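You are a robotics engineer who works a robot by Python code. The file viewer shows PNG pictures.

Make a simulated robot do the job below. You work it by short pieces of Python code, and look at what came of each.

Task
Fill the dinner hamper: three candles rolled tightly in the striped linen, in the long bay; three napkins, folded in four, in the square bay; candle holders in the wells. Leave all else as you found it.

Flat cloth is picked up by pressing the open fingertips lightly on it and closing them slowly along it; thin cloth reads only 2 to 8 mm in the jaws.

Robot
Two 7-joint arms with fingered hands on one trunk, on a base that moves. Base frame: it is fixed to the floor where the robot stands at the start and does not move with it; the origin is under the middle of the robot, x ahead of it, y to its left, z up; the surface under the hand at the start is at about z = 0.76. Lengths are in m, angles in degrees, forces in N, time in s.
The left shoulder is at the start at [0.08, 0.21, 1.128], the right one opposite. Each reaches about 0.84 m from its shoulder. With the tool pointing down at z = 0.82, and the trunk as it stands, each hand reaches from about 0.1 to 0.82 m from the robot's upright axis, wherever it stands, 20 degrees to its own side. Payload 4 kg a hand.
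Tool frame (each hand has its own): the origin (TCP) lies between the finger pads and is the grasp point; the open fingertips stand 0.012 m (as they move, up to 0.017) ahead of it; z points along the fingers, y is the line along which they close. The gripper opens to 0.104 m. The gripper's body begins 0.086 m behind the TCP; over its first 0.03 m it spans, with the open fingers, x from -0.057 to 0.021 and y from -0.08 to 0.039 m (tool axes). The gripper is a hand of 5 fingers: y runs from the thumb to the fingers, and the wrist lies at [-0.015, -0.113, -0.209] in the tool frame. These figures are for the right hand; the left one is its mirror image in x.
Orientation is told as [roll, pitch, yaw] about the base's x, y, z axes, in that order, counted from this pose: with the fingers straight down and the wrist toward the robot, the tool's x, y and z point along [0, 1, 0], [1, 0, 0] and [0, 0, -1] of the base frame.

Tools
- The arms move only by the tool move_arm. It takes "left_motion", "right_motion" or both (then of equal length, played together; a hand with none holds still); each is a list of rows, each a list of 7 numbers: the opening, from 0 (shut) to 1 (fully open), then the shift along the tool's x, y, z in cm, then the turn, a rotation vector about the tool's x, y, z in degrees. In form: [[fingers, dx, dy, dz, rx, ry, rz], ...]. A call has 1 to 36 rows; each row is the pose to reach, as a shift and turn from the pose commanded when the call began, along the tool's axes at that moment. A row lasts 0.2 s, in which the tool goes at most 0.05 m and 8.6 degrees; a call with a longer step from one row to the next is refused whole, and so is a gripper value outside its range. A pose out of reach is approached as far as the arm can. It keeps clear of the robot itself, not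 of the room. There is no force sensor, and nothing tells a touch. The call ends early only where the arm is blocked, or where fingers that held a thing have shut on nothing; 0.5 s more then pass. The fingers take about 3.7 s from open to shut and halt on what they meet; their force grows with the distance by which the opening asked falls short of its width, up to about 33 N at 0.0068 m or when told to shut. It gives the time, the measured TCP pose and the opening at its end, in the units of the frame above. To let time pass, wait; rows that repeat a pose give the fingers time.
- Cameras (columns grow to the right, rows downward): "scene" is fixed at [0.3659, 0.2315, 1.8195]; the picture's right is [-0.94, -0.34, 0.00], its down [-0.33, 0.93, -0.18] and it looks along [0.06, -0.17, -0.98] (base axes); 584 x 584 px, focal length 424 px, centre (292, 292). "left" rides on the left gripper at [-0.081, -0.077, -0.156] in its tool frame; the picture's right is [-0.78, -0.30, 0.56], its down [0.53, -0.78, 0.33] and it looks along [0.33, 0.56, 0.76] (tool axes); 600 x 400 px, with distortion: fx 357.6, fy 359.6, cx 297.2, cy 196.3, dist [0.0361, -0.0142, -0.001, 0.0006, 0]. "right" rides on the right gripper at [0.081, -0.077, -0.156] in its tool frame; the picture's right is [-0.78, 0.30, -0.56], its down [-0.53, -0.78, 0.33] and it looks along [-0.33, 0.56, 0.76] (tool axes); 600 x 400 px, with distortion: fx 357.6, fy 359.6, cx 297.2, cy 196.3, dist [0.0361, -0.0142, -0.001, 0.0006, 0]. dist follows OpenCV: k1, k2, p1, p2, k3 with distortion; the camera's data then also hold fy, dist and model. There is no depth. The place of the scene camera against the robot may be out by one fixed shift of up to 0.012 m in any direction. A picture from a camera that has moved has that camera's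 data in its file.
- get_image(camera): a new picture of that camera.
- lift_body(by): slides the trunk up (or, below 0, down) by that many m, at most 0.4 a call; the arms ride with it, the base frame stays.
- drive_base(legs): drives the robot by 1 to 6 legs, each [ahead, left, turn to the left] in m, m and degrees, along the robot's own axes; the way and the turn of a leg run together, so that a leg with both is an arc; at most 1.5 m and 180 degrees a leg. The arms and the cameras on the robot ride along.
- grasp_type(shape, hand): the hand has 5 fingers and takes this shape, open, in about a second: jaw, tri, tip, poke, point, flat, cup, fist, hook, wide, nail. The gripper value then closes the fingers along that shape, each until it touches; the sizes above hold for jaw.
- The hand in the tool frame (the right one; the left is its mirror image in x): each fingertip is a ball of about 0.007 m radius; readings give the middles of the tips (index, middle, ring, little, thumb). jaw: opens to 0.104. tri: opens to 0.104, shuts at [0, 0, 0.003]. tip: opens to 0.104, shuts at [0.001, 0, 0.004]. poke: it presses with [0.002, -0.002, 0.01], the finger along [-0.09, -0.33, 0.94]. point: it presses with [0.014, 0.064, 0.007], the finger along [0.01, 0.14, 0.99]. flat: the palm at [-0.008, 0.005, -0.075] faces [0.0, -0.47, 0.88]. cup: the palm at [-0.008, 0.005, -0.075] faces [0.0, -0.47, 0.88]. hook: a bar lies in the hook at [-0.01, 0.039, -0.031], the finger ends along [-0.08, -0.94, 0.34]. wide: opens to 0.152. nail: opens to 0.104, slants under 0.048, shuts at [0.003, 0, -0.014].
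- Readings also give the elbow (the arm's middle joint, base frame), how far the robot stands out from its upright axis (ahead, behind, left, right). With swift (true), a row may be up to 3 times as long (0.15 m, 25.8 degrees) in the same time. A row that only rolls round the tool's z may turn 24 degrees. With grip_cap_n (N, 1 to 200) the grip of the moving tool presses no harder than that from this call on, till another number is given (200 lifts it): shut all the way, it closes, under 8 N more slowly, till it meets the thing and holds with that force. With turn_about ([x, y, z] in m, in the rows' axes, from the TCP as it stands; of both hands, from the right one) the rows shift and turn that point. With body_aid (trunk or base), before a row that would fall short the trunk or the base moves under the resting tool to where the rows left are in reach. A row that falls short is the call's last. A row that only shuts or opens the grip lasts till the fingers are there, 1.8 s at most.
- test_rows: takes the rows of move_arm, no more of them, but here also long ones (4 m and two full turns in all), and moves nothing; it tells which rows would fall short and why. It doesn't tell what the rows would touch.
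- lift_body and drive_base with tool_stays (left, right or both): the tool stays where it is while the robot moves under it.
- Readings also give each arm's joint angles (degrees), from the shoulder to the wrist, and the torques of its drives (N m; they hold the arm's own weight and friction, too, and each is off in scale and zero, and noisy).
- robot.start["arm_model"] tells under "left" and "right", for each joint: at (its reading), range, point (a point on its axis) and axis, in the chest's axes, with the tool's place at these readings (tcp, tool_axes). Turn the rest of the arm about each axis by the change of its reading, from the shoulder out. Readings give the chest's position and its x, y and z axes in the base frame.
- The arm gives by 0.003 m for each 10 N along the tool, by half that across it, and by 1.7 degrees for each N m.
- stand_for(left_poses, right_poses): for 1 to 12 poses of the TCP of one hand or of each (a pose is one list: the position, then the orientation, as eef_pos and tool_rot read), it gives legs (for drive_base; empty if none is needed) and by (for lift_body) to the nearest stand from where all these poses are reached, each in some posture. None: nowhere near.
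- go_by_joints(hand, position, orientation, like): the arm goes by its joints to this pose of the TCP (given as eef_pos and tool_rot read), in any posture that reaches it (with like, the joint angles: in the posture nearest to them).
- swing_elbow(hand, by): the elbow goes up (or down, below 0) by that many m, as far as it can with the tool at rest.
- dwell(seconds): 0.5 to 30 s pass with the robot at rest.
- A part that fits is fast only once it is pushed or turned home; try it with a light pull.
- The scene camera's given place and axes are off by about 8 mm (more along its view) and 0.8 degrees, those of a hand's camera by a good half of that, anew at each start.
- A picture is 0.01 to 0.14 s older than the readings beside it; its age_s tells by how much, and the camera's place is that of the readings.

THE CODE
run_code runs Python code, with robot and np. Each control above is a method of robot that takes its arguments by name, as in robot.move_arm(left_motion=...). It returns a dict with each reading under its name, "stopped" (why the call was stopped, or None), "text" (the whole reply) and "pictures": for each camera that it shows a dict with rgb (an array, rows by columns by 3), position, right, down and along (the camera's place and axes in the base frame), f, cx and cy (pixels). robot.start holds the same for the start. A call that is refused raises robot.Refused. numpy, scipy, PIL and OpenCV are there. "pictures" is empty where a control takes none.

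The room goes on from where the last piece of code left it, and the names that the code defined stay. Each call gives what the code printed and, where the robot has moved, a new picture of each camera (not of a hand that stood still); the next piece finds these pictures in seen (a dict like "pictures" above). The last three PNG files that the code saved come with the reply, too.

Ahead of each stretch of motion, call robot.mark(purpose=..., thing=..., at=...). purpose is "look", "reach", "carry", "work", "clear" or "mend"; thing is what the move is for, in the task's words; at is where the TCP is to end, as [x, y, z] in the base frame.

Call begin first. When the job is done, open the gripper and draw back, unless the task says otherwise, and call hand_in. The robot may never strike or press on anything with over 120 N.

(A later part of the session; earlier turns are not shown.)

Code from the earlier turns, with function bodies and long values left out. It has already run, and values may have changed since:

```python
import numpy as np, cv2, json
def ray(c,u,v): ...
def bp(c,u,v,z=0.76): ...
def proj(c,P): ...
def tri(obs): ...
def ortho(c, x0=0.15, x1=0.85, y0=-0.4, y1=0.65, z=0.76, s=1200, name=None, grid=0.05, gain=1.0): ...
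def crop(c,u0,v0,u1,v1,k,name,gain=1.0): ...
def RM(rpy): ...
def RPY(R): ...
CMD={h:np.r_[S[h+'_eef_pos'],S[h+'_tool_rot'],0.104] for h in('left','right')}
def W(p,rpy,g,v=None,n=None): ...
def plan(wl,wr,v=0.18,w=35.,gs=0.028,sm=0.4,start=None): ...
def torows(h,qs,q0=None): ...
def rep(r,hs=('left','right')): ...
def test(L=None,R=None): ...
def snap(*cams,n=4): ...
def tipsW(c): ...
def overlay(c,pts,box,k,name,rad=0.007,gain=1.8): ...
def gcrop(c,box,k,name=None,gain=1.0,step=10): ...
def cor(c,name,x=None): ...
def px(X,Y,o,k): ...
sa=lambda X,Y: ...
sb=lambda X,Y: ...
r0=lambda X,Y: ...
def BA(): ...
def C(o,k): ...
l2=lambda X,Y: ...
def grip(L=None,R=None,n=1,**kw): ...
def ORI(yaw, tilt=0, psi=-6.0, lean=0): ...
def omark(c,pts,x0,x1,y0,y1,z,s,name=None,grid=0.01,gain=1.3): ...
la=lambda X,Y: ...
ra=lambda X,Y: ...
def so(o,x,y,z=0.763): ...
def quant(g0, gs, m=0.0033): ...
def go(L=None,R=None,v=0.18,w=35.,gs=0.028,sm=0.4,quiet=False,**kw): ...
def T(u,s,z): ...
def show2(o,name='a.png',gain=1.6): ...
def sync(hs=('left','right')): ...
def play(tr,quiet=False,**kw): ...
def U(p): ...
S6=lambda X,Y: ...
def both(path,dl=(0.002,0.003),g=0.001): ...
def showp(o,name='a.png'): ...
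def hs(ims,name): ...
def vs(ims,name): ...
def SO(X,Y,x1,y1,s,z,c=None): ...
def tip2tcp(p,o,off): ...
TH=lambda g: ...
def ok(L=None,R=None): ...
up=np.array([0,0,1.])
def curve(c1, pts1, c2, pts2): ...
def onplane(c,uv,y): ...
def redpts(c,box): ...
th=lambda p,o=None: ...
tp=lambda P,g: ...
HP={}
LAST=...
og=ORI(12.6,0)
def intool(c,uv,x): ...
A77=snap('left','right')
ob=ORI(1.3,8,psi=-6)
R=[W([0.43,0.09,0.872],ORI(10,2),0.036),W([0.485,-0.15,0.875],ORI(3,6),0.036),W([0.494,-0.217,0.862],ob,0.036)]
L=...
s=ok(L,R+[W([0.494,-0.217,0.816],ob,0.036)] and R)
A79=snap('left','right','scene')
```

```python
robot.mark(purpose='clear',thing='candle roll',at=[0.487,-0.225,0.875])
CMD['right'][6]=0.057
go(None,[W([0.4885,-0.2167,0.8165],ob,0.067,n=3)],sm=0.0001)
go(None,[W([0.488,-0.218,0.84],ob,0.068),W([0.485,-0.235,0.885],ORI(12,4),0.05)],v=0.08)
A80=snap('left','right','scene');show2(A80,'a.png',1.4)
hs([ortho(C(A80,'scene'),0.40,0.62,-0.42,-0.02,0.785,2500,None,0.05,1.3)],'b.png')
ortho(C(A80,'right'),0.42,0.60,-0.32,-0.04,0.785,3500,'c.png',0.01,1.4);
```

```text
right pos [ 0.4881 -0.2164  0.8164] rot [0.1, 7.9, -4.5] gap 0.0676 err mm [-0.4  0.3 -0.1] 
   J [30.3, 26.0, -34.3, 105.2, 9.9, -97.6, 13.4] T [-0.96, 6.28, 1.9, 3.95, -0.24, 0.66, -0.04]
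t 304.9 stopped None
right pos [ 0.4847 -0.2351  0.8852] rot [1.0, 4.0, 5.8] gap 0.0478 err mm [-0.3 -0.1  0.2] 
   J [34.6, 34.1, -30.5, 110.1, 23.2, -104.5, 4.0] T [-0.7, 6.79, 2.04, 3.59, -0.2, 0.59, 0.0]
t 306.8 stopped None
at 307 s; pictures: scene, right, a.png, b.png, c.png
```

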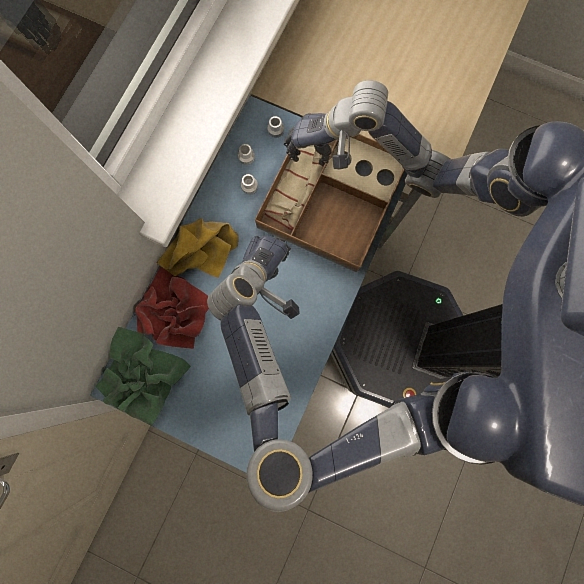

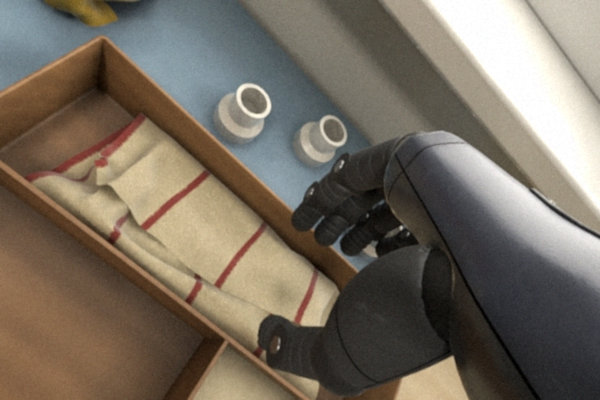

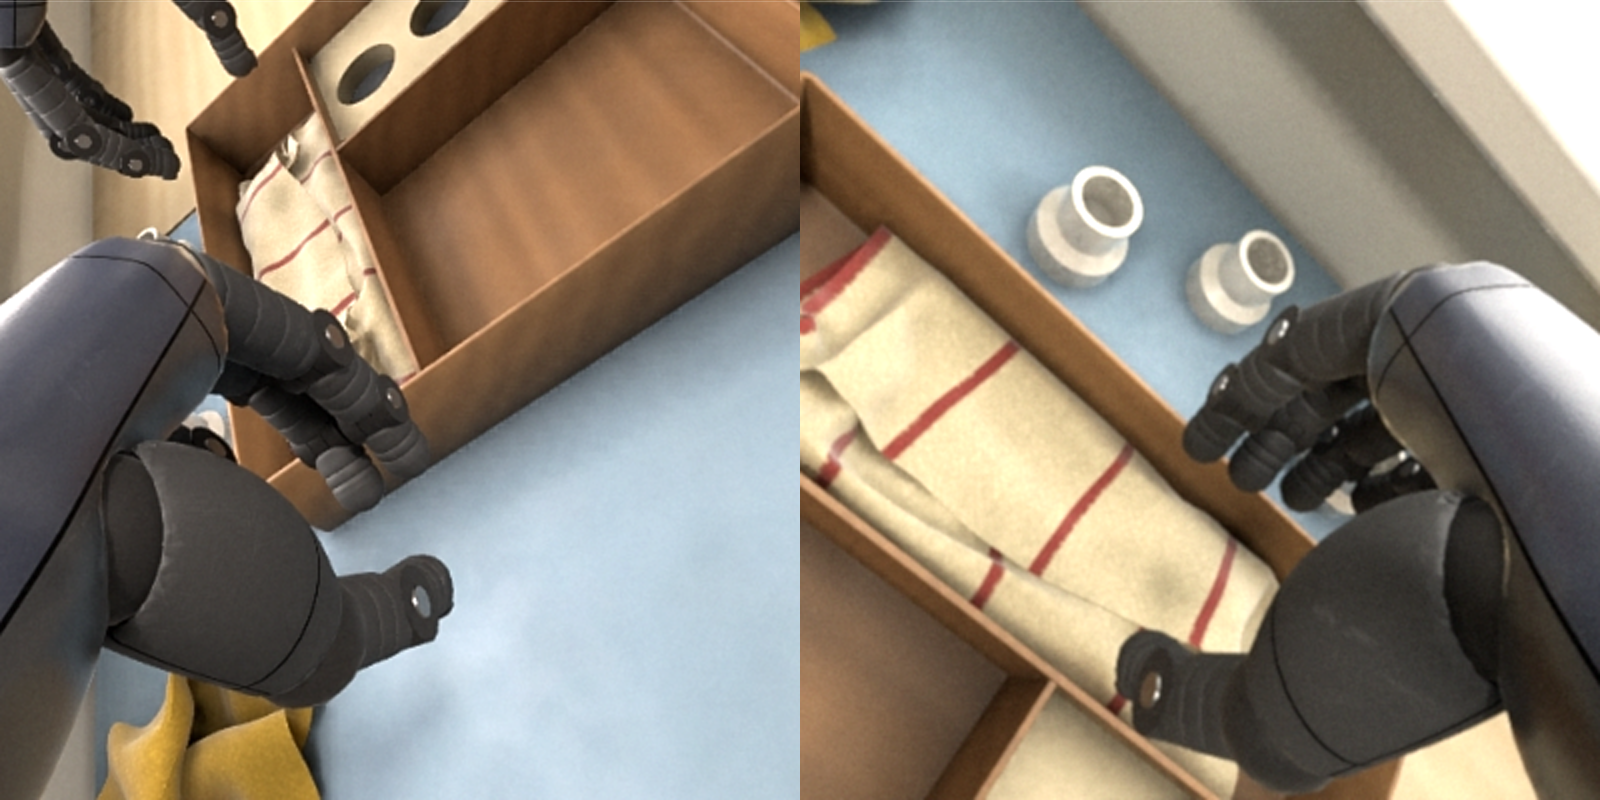

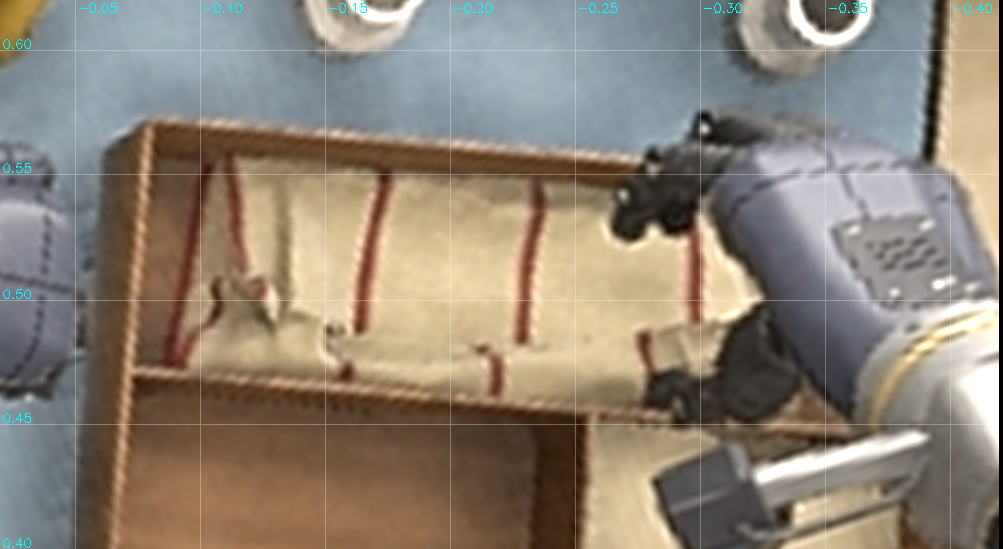

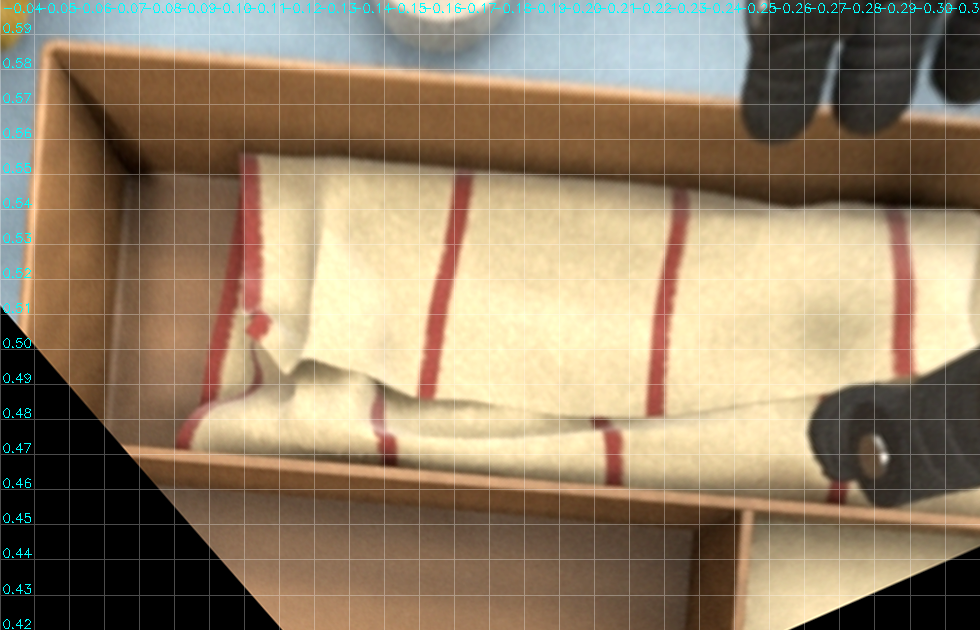

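```python
cl=C(A80,'left');cr=C(A80,'right');cs=C(A80,'scene')
hs([gcrop(A80['left'],(205,45,320,200),6,None,1.3,10),gcrop(A80['right'],(10,100,340,400),3,None,1.2,20)],'a.png')
def curveW(c1,pts1,c2,pts2):
    p=np.array(pts2,float);t=np.r_[0,np.cumsum(np.linalg.norm(np.diff(p,axis=0),axis=1))];s=np.linspace(0,t[-1],80)
    d2=np.c_[np.interp(s,t,p[:,0]),np.interp(s,t,p[:,1])]
    for a in pts1:
        best=min(((tri([(c1,*a),(c2,*b)]),b) for b in d2),key=lambda r:r[0][1][0])
        print(a,np.round(best[1]),np.round(best[0][0],4),round(best[0][1][0],4))
print('st3 outer');curveW(cl,[(229,138),(238,133),(250,122),(265,111)],cr,[(266,223),(262,232),(248,245),(232,265),(218,286)])
print('st3 inner');curveW(cl,[(267,110),(271,106),(277,103)],cr,[(196,275),(200,282),(196,292),(189,303)])
print('st4 outer');curveW(cl,[(220,108),(225,97),(240,83)],cr,[(317,270),(313,285),(304,308),(298,323)])
print('st2 outer');curveW(cl,[(267,155),(277,147)],cr,[(208,171),(195,184),(170,203),(143,228)])
```

```text
st3 outer
(229, 138) [264. 229.] [ 0.5386 -0.2348  0.7893] 0.0001
(238, 133) [253. 240.] [ 0.5257 -0.2328  0.7872] 0.0
(250, 122) [236. 259.] [ 0.5041 -0.2284  0.7901] 0.0001
(265, 111) [218. 286.] [ 0.4814 -0.2274  0.7877] 0.0002
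st3 inner
(267, 110) [198. 279.] [ 0.4751 -0.21    0.7988] 0.0
(271, 106) [197. 289.] [ 0.4695 -0.2139  0.7964] 0.0001
(277, 103) [191. 300.] [ 0.4625 -0.215   0.7932] 0.0001
st4 outer
(220, 108) [316. 272.] [ 0.5337 -0.2919  0.7944] 0.0001
(225, 97) [312. 287.] [ 0.5174 -0.29    0.8016] 0.0001
(240, 83) [299. 320.] [ 0.4911 -0.2922  0.7997] 0.0
st2 outer
(267, 155) [161. 212.] [ 0.5016 -0.1641  0.7881] 0.0
(277, 147) [145. 226.] [ 0.4871 -0.1621  0.789 ] 0.0002
at 307 s; pictures: a.png
```

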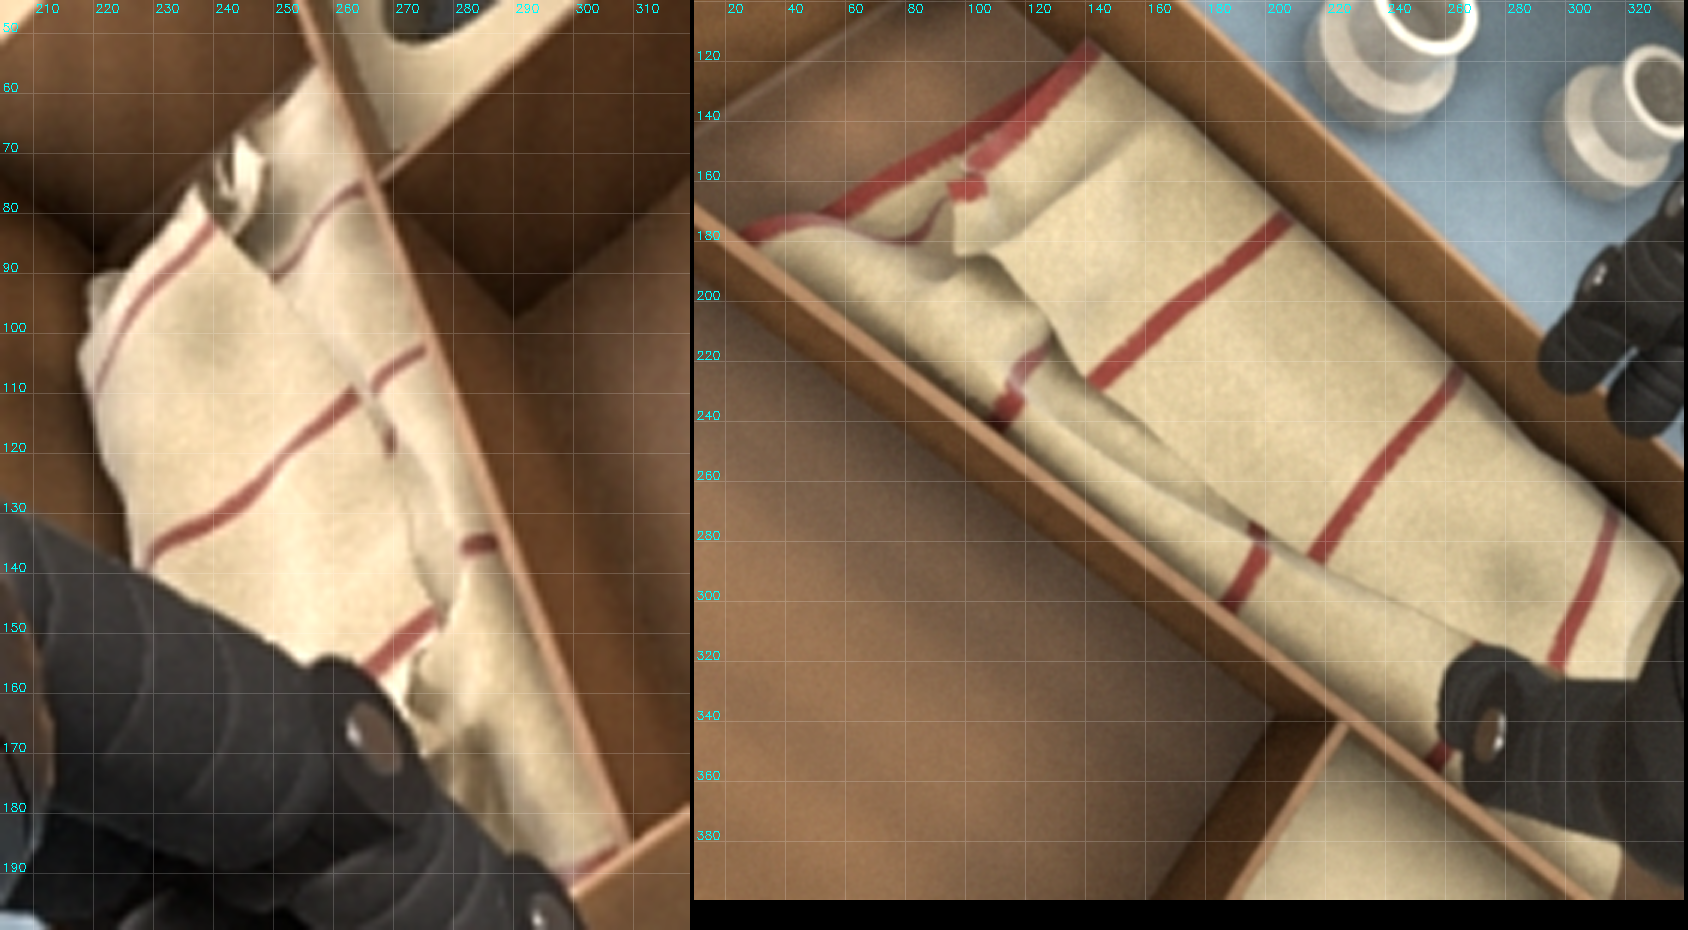

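```python
PB=np.array([0.5017,-0.2225,0.765]);psb=-4.7
bx=np.array([np.cos(np.radians(psb)),np.sin(np.radians(psb)),0]);by=np.array([-bx[1],bx[0],0])
def B(u,s,z): return PB+u*bx+s*by+np.array([0,0,z])
def UB(p): d=np.array(p)-PB;return np.round([d@bx,d@by,d[2]],4)
OB=lambda yaw,tilt=0,lean=0: ORI(yaw,tilt,psb,lean)
for k in ('FLtop','FRtop','divR','divX'): print(k,UB(HP[k]))
L=[W(B(-0.012,0.125,0.095),OB(-90,0,8),0.03)]
R=[W(B(-0.012,-0.06,0.125),OB(50,0,0),0.06),W(B(-0.012,-0.115,0.10),OB(90,0,-8),0.08)]
L=[W((CMD['left'][:3]+L[0]['q'][:3])/2+[0,0,0.008],OB(-90,0,2),0.025)]+L
s=ok(L,R);print(s)
print(ok([W(B(-0.01,0.11,0.03),OB(-90,0,18),0.03),W(B(0.03,0.11,0.11),OB(-90,20,10),0.03)],[W(B(-0.01,-0.11,0.03),OB(90,0,-18),0.03),W(B(0.03,-0.11,0.11),OB(90,20,-10),0.03)]))
if s=='OK':
    robot.mark(purpose='mend',thing='striped linen',at=list(map(float,B(-0.012,-0.115,0.10))))
    go(L,R,v=0.14,w=50)
    r=robot.grasp_type(shape='tri',hand='right');LAST=r;CMD['right'][6]=0.104
    A81=snap('left','right','scene');show2(A81,'a.png',1.4)
```

```text
FLtop [0.0488 0.1592 0.0573]
FRtop [ 0.0479 -0.1582  0.0572]
divR [-0.0461 -0.1593  0.0448]
divX [-0.0476 -0.0258  0.0448]
OK
left hand would fall short: row 2 (row 2: joint 4 at its end (1 is at the shoulder); short by 0.014 m and 3.0 degrees; no clear posture reaches the last pose from here; i
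Traceback (most recent call last):
  File "code130", line 14, in <module>
    go(L,R,v=0.14,w=50)
    ~~^^^^^^^^^^^^^^^^^
  File "code28", line 17, in go
    return play(tr,quiet,**kw)
  File "code32", line 7, in play
    r=_play(tr,quiet,**kw)
  File "code3", line 49, in play
    r=robot.move_arm(**a,**kw);LAST=r
Refused: row 3 steps farther than a row can; nothing moved
at 307 s; pictures: scene
```

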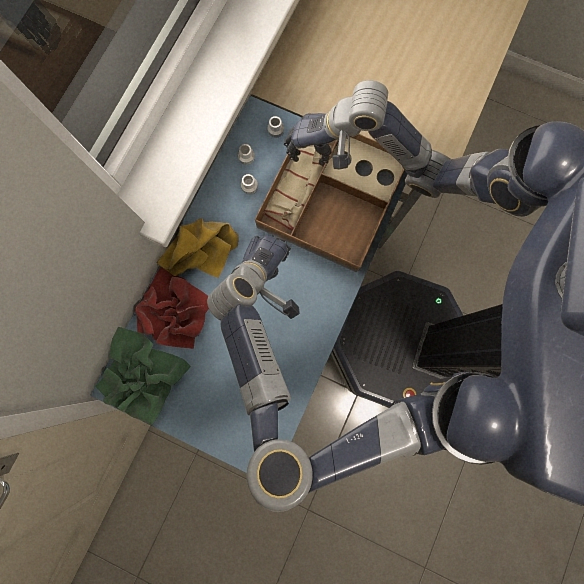

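```python
for tl,ln in [(0,10),(10,10),(20,0),(25,-10),(35,-20)]:
    print(tl,ln,ok([W(B(-0.01,0.11,0.03),OB(-90,0,18),0.03),W(B(0.03,0.11,0.07),OB(-90,tl,ln),0.03)])[:100])
robot.mark(purpose='mend',thing='striped linen',at=list(map(float,B(-0.012,-0.115,0.10))))
go(L,R,v=0.14,w=38)
r=robot.grasp_type(shape='tri',hand='right');LAST=r;CMD['right'][6]=0.104
A81=snap('left','right','scene');show2(A81,'a.png',1.4)
```

```text
0 10 OK
10 10 OK
20 0 left hand would fall short: row 2 (row 2: joint 4 at its end (1 is at the shoulder); short by 0.003 
25 -10 left hand would fall short: row 2 (row 2: joint 4 at its end (1 is at the shoulder); short by 0.005 
35 -20 left hand would fall short: row 2 (row 2: joint 4 at its end (1 is at the shoulder); short by 0.013 
left pos [ 0.5002 -0.0971  0.8596] rot [0.0, 8.1, -94.7] gap 0.0289 err mm [ 0.2 -0.2 -0.4] 
   J [0.5, 99.0, -115.7, 61.7, 133.6, -51.2, -49.9] T [-0.18, 12.59, 5.12, 0.5, 0.41, 0.51, -0.04]
right pos [ 0.48   -0.3367  0.865 ] rot [-0.1, 7.9, 85.4] gap 0.0814 err mm [-0.3 -0.6  0. ] 
   J [55.0, 59.4, -50.5, 73.4, 76.5, -107.8, -76.8] T [-0.71, 9.43, 4.72, 2.75, 0.41, 0.05, -0.01]
t 309.9 stopped None
at 311 s; pictures: scene, right, left, a.png
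```

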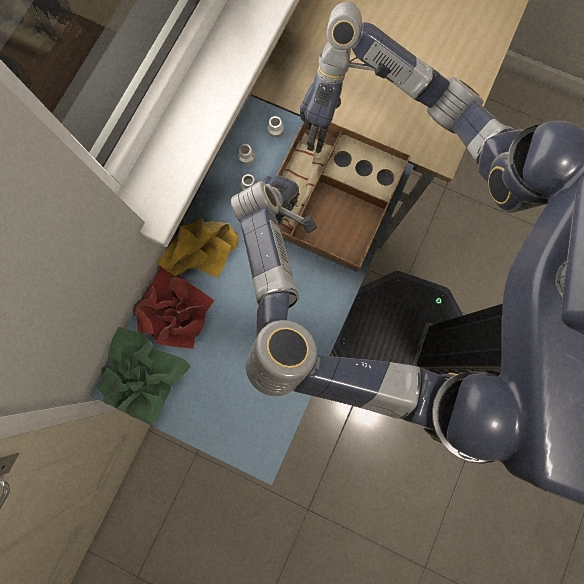

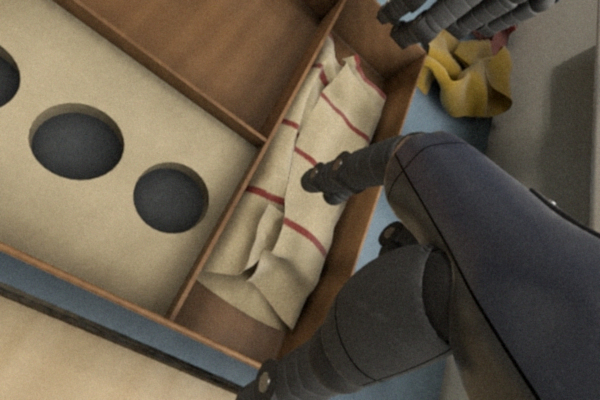

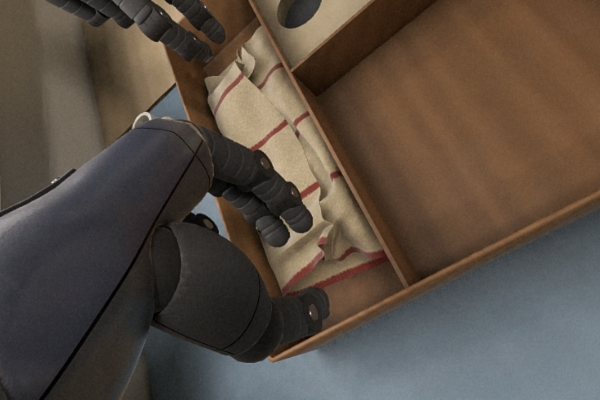

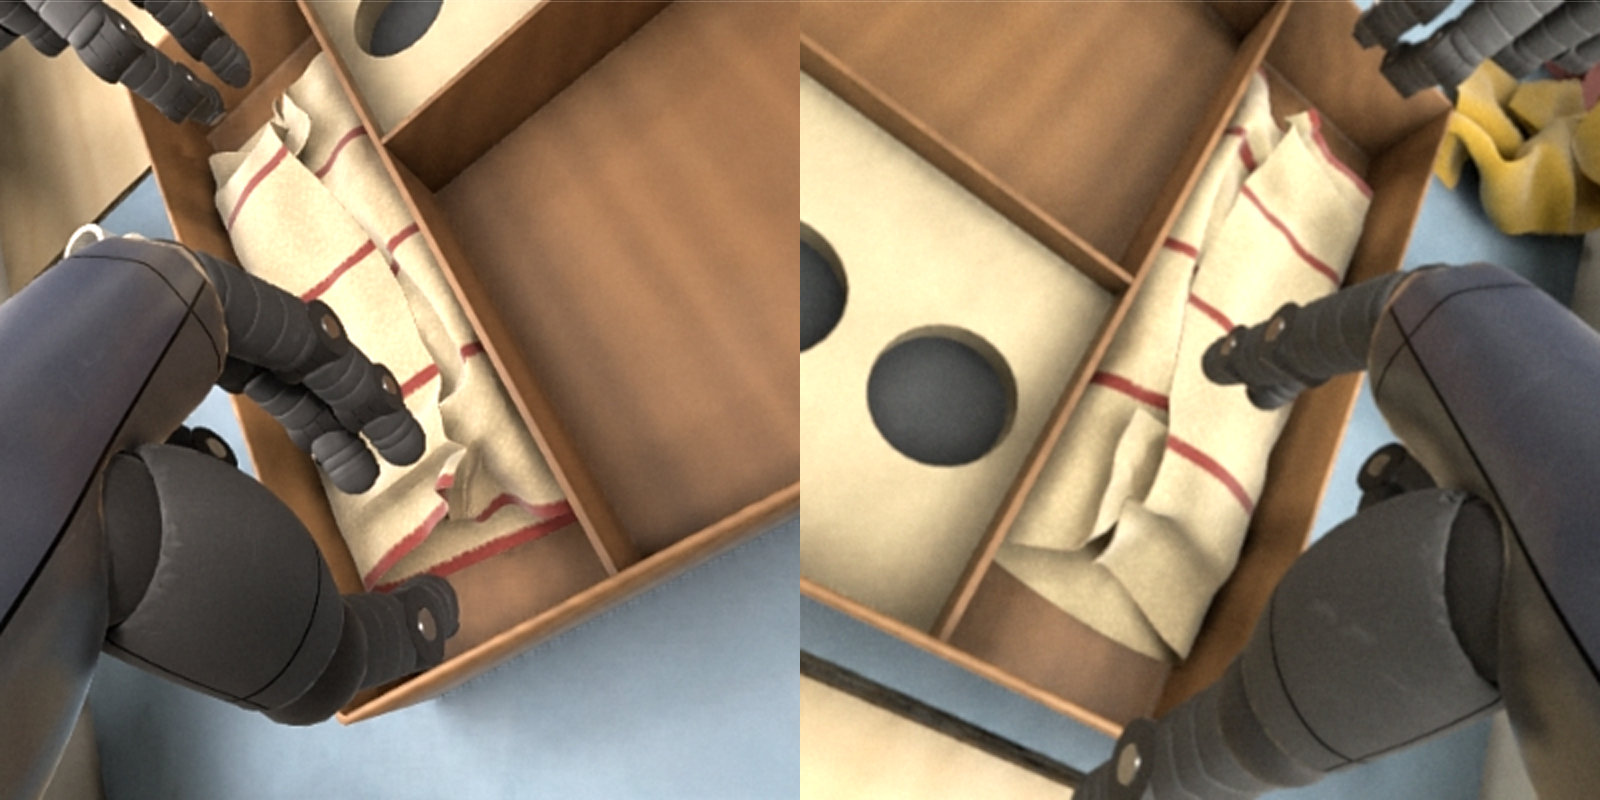

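```python
cl=C(A81,'left');cr=C(A81,'right');c80=C(A80,'right');l80=C(A80,'left')
hs([gcrop(A81['left'],(275,160,405,300),6,None,1.5,10),gcrop(A81['right'],(300,25,400,105),8,None,1.6,10)],'a.png')
hs([gcrop(A81['right'],(190,175,340,340),5,None,1.6,10),gcrop(A81['left'],(200,20,300,120),8,None,1.5,10)],'b.png')
gcrop(A80['right'],(20,110,160,250),6,'c.png',1.2,10);
```

```text
at 311 s; pictures: a.png, b.png, c.png
```

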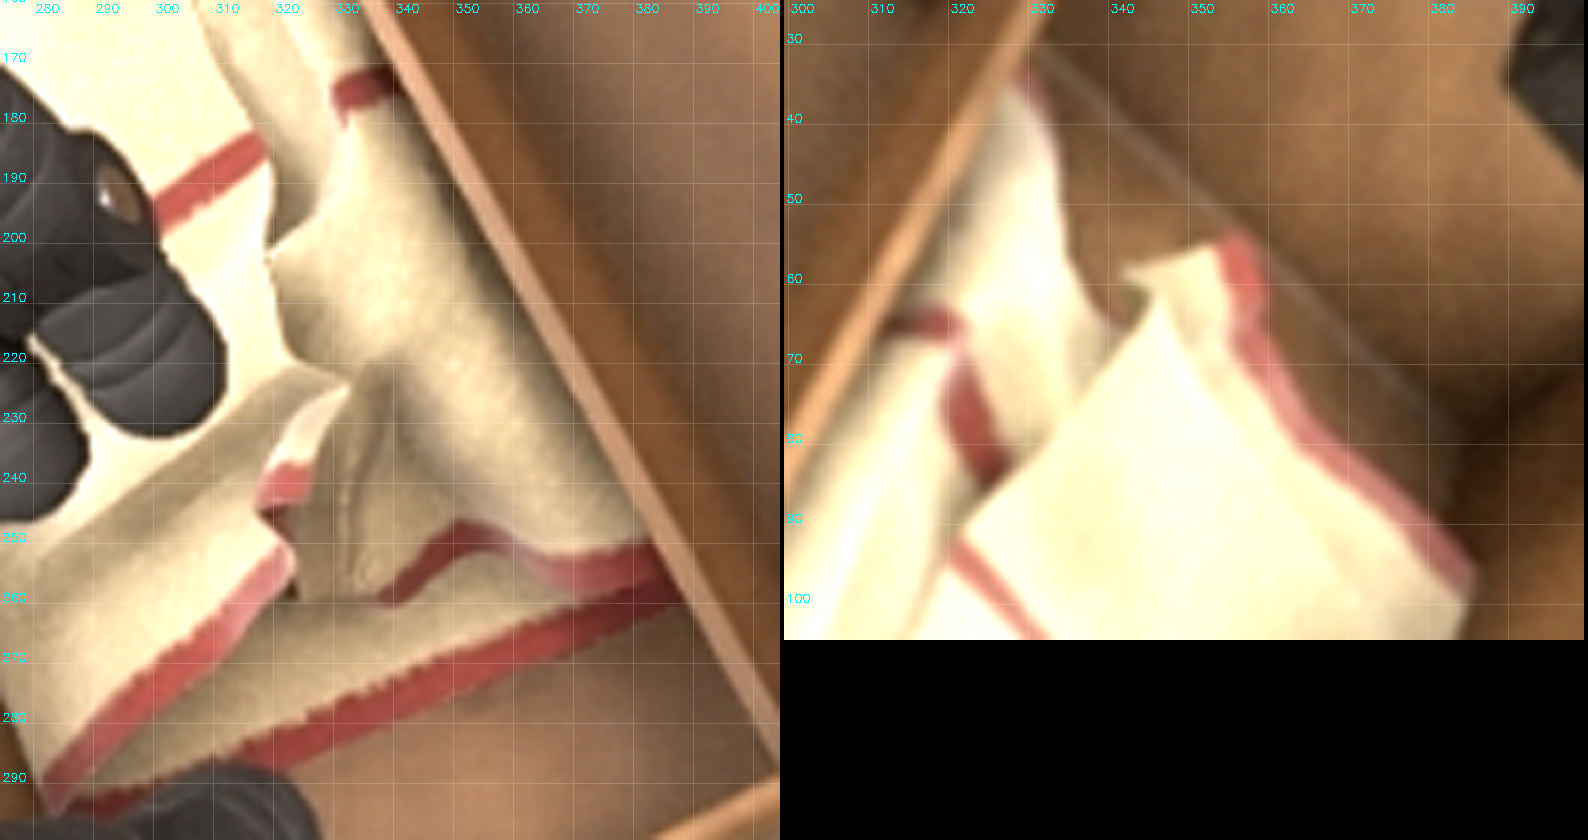

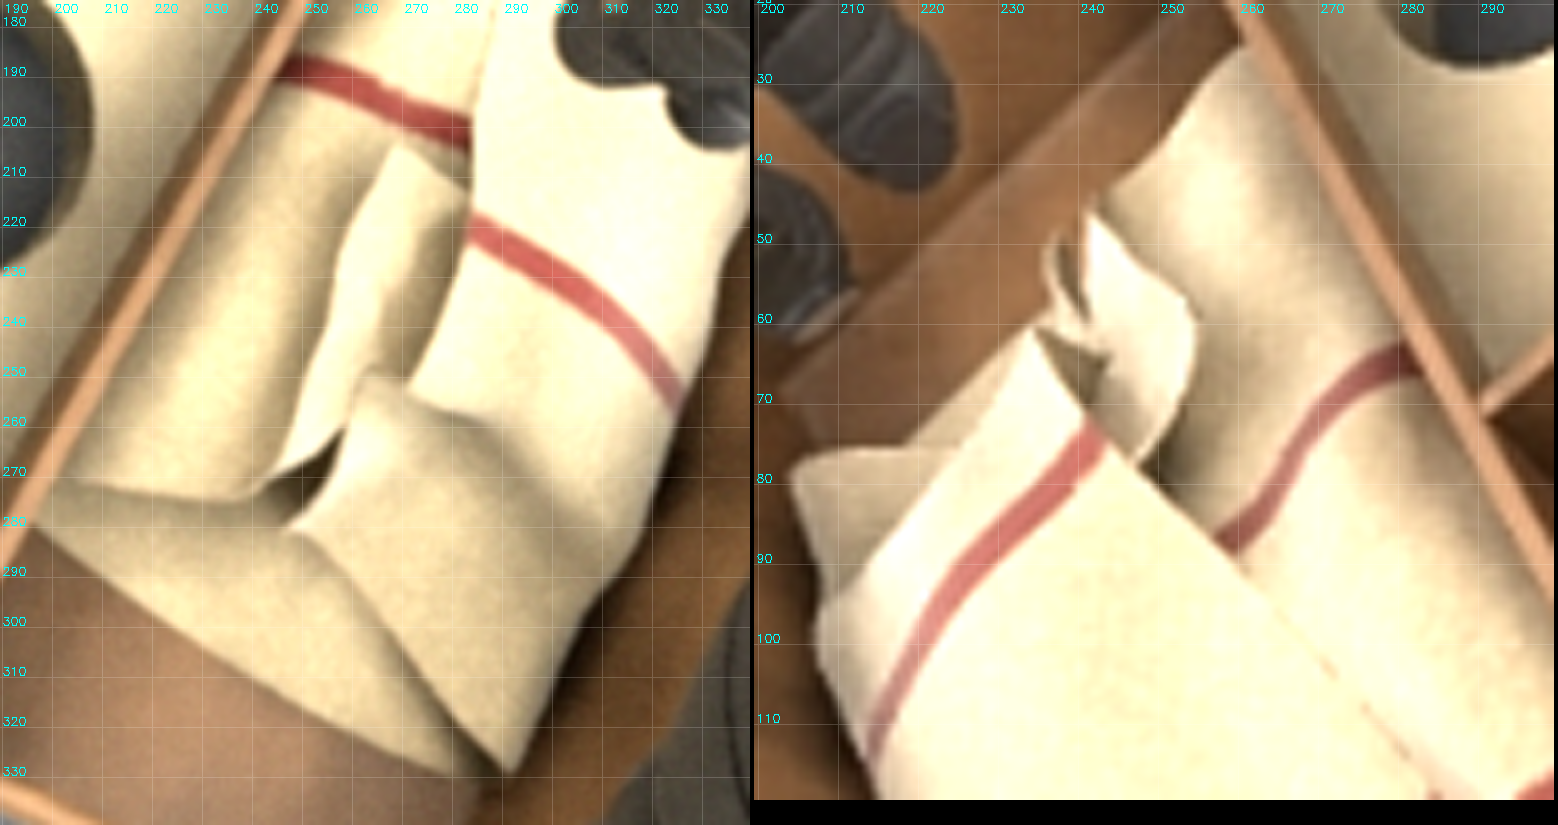

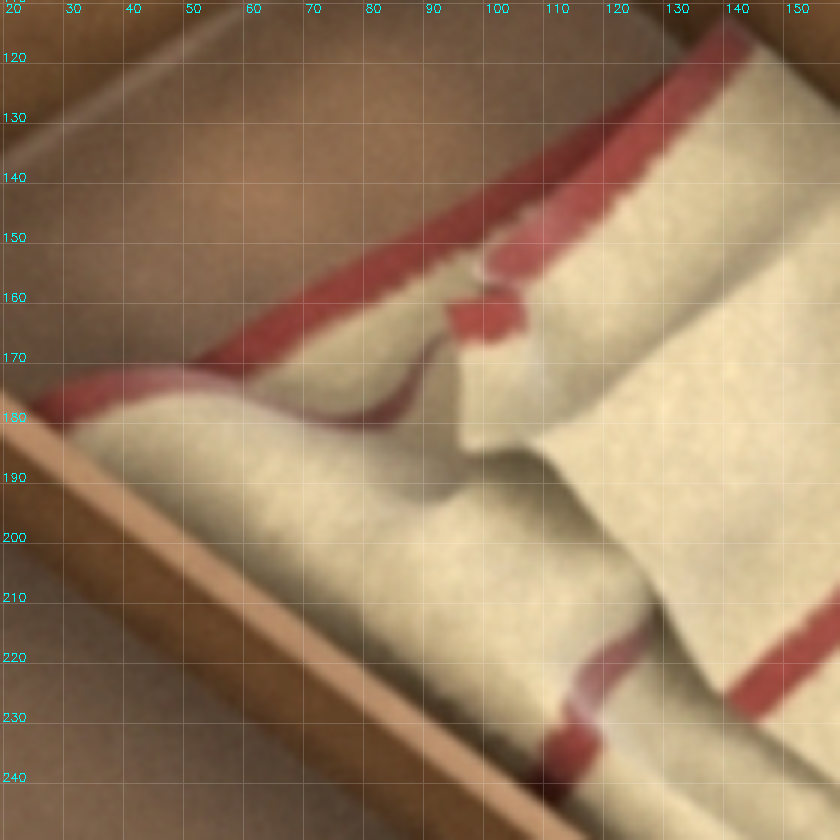

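```python
def tb(nm,*obs):
    P,e=tri(list(obs));print(nm,UB(P),np.round(e,4));return P
def curveB(c1,pts1,c2,pts2):
    p=np.array(pts2,float);t=np.r_[0,np.cumsum(np.linalg.norm(np.diff(p,axis=0),axis=1))];s=np.linspace(0,t[-1],80)
    d2=np.c_[np.interp(s,t,p[:,0]),np.interp(s,t,p[:,1])]
    for a in pts1:
        best=min(((tri([(c1,*a),(c2,*b)]),b) for b in d2),key=lambda r:r[0][1][0])
        print(' ',a,np.round(best[1]),UB(best[0][0]),round(best[0][1][0],4))
print('near flap, left edge');curveB(cl,[(383,256),(368,258),(360,252),(352,249),(345,254),(338,259)],c80,[(25,177),(35,173),(50,171),(62,175),(72,179),(83,179),(88,172),(93,166)])
tb('far flap L corner',(cl,317,243),(c80,106,158),(cr,356,54));tb('far flap L c2',(cl,332.5,224),(c80,96,184),(cr,342,58));tb('far L c3',(cl,324,220),(c80,108,183),(cr,346,62))
tb('near R tip',(cr,269,203),(cl,248,77));tb('near R lip base',(cr,245,268),(cl,242,45));
print('near R lip');curveB(cr,[(262,213),(257,228),(253,245),(248,260)],cl,[(248,77),(254,67),(254,58),(247,51),(242,45)])
tb('far R corner',(cr,246,280),(cl,237,48));tb('far R c2',(cr,263,249),(cl,243,64));tb('far R c3',(cr,271,253),(cl,234,60));tb('far st4',(cr,283,219),(cl,242,74))
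print('near st4');curveB(cr,[(246,188),(255,190),(266,195),(283,202)],cl,[(282,64),(275,66),(268,73),(264,83),(258,88)])
print('near st2');curveB(cl,[(340,172),(331,175),(332,180)],c80,[(109,242),(116,234),(117,228),(120,221),(128,214)])
```

```text
near flap, left edge
  (383, 256) [ 33. 174.] [-0.0353  0.1286  0.0179] 0.0
  (368, 258) [ 63. 175.] [-0.0211  0.1211  0.002 ] 0.0
  (360, 252) [ 75. 179.] [-0.0181  0.1145  0.0026] 0.0001
  (352, 249) [ 84. 178.] [-0.0148  0.1107  0.007 ] 0.0
  (345, 254) [ 90. 170.] [-0.0088  0.1117  0.009 ] 0.0
  (338, 259) [ 93. 166.] [-0.0041  0.1124  0.0095] 0.0015
far flap L corner [-0.0093  0.1049  0.0451] [0.0025 0.0019 0.0035]
far flap L c2 [-0.0209  0.0974  0.0374] [0.001  0.0011 0.0002]
far L c3 [-0.0172  0.0928  0.0409] [0.0004 0.0008 0.0004]
near R tip [-0.0156 -0.0614  0.0348] [0.0058 0.0058]
near R lip base [-0.0143 -0.1096  0.0266] [0.0005 0.0005]
near R lip
  (262, 213) [254.  58.] [-0.0235 -0.073   0.0375] 0.0004
  (257, 228) [252.  56.] [-0.0207 -0.0825  0.0325] 0.0
  (253, 245) [245.  48.] [-0.0182 -0.0948  0.0335] 0.0
  (248, 260) [253.  69.] [-0.0075 -0.0983  0.0065] 0.0001
far R corner [-0.0079 -0.1155  0.0231] [0.0002 0.0002]
far R c2 [-0.0071 -0.0909  0.0252] [0.0001 0.0001]
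far R c3 [-0.0037 -0.0931  0.0337] [0. 0.]
far st4 [-0.007  -0.0679  0.0375] [0.0005 0.0005]
near st4
  (246, 188) [282.  64.] [-0.0394 -0.0581  0.0251] 0.0
  (255, 190) [274.  67.] [-0.0337 -0.0573  0.0292] 0.0001
  (266, 195) [267.  75.] [-0.0246 -0.0557  0.0292] 0.0
  (283, 202) [258.  88.] [-0.0104 -0.0523  0.0282] 0.0006
near st2
  (340, 172) [112. 239.] [-0.0415  0.0676  0.0363] 0.0
  (331, 175) [117. 229.] [-0.0366  0.0692  0.0436] 0.0
  (332, 180) [118. 227.] [-0.0342  0.0702  0.0383] 0.0
at 311 s; pictures: none, as the robot has not moved
```

```python
oL=OB(-90,0,2);oR=OB(90,0,7)
gL,gR=0.024,0.028
pL=B(-0.007,0.099,0.040);pR=B(0.007,-0.095,0.0355)
L=[W(pL+up*0.03,oL,gL),W(pL,oL,gL,v=0.04)];R=[W(pR+up*0.034,oR,gR),W(pR,oR,gR,v=0.04)]
s=ok(L,R);print(s)
if s=='OK':
    robot.mark(purpose='reach',thing='striped linen',at=list(map(float,pR)))
    go(L,R,v=0.08,gs=0.035)
    A82=snap('left','right');showp(A82,'a.png')
    print([UB(p) for p in tipsW(A82['left'])[[0,1,4]]],[UB(p) for p in tipsW(A82['right'])[[0,1,4]]])
```

```text
OK
left pos [ 0.5032 -0.1237  0.8052] rot [-0.1, 2.3, -94.8] gap 0.0234 err mm [ 0.4 -0.4  0.2] 
   J [-1.2, 88.8, -113.9, 56.1, 133.2, -45.7, -56.4] T [-0.15, 12.62, 5.72, 0.62, 0.48, 0.45, -0.07]
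right pos [ 0.5005 -0.3187  0.7996] rot [0.1, -7.1, 85.3] gap 0.0273 err mm [-0.4 -0.9 -0.9] 
   J [53.2, 54.5, -50.9, 57.9, 84.0, -100.0, -90.1] T [-0.66, 10.14, 3.49, 3.27, 0.67, -0.01, -0.05]
t 314.7 stopped None
[array([-0.0157,  0.0795,  0.0356]), array([0.0019, 0.08  , 0.035 ]), array([-0.007 ,  0.1182,  0.0384])] [array([-0.0024, -0.0744,  0.0325]), array([ 0.0157, -0.0749,  0.033 ]), array([ 0.0068, -0.1171,  0.0293])]
at 315 s; pictures: scene, right, left, a.png
```

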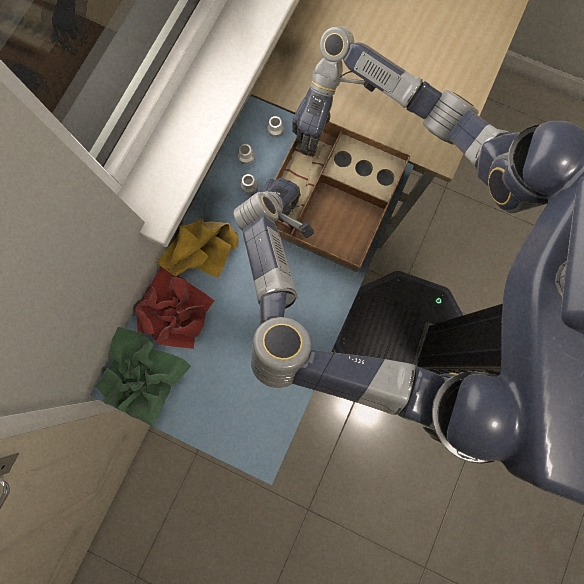

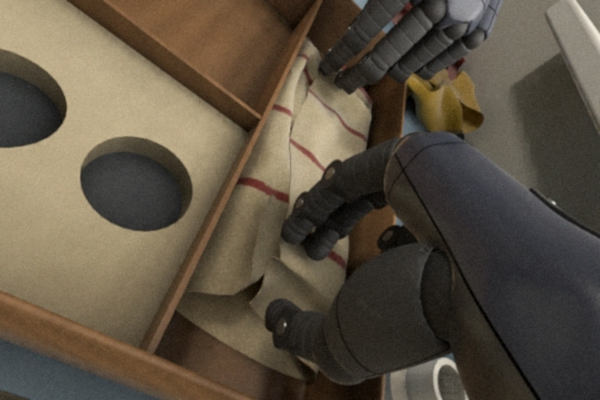

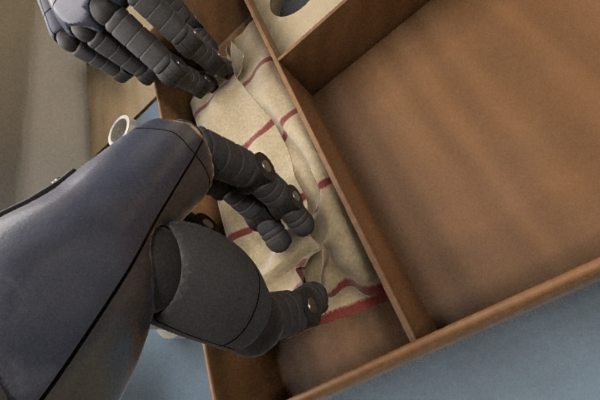

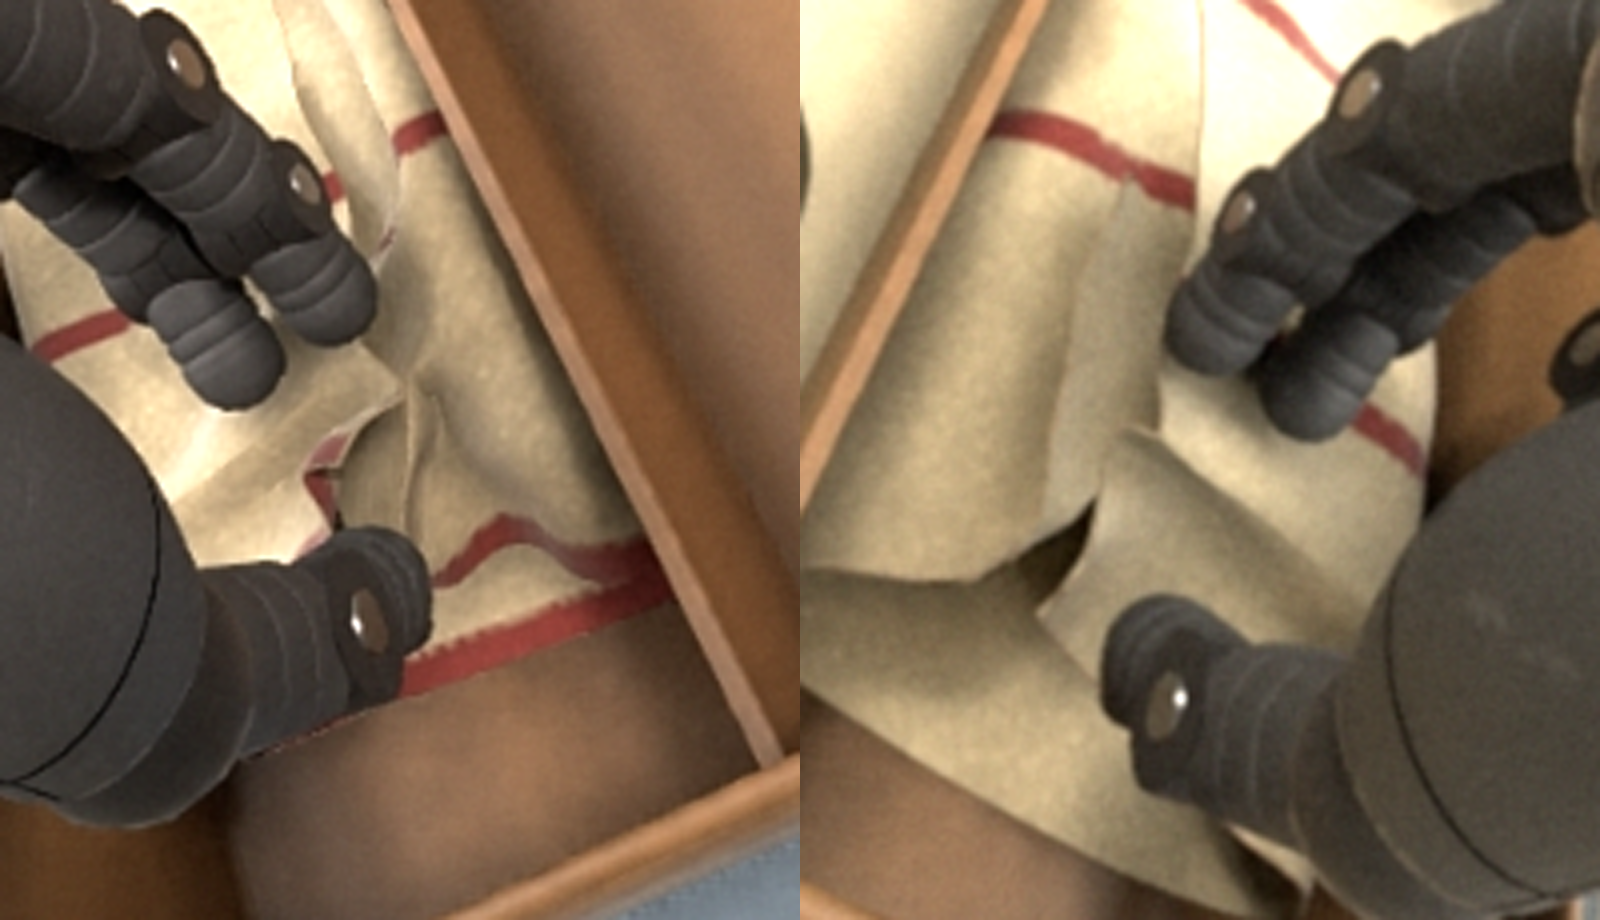

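```python
robot.mark(purpose='work',thing='striped linen',at=list(map(float,B(0.01,-0.09,0.06))))
go([W(pL-up*0.003,oL,0.001,n=7)],[W(pR+by*0.004-up*0.002,oR,0.001,n=7)],sm=0.0001,grip_cap_n=10)
A83=snap('left','right');showp(A83,'a.png');print(LAST['left_fingertips'],LAST['right_fingertips'])
go([W(B(-0.003,0.099,0.058),OB(-90,2,2),0.001)],[W(B(0.009,-0.090,0.055),OB(90,2,4),0.001)],v=0.04)
A84=snap('left','right');show2(A84,'b.png')
```

```text
left pos [ 0.5025 -0.1239  0.8021] rot [-0.1, 2.3, -94.8] gap 0.0044 err mm [-0.3 -0.6  0.1] 
   J [-1.5, 88.6, -114.6, 55.9, 133.8, -45.2, -56.9] T [-0.64, 13.06, 5.72, 1.07, 0.48, 0.42, -0.08]
right pos [ 0.5011 -0.3151  0.7982] rot [0.1, -7.0, 85.3] gap 0.0 err mm [-0.1 -1.3 -0.3] 
   J [53.0, 54.1, -50.9, 58.2, 83.7, -99.6, -89.8] T [-0.96, 9.63, 3.73, 3.57, 0.68, -0.02, -0.02]
t 319.3 stopped None
[[-0.0075, 0.0069, 0.0024], [0.0082, 0.0058, 0.0018], [0.0251, -0.0054, -0.0647], [0.0369, -0.0057, -0.0708], [-0.0008, -0.0027, 0.0006]] [[0.0097, 0.0015, 0.0042], [-0.0071, 0.0015, 0.005], [-0.0253, -0.0074, -0.0612], [-0.0361, -0.0081, -0.0661], [0.0006, -0.0045, 0.0044]]
left pos [ 0.507  -0.1232  0.823 ] rot [-2.0, 2.2, -94.9] gap 0.0044 err mm [ 0.2  0.4 -0. ] 
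   J [-1.6, 89.8, -112.3, 53.7, 134.8, -50.0, -56.8] T [-0.11, 12.28, 5.07, 0.42, 0.57, 0.3, -0.09]
right pos [ 0.5034 -0.3139  0.8194] rot [2.0, -4.4, 85.1] gap 0.0 err mm [ 0.1 -1.  -0.6] 
   J [51.5, 56.9, -50.7, 59.2, 83.4, -101.7, -85.2] T [-0.81, 10.29, 3.59, 3.12, 0.68, 0.0, -0.05]
t 321.5 stopped None
at 322 s; pictures: scene, right, left, a.png, b.png
```

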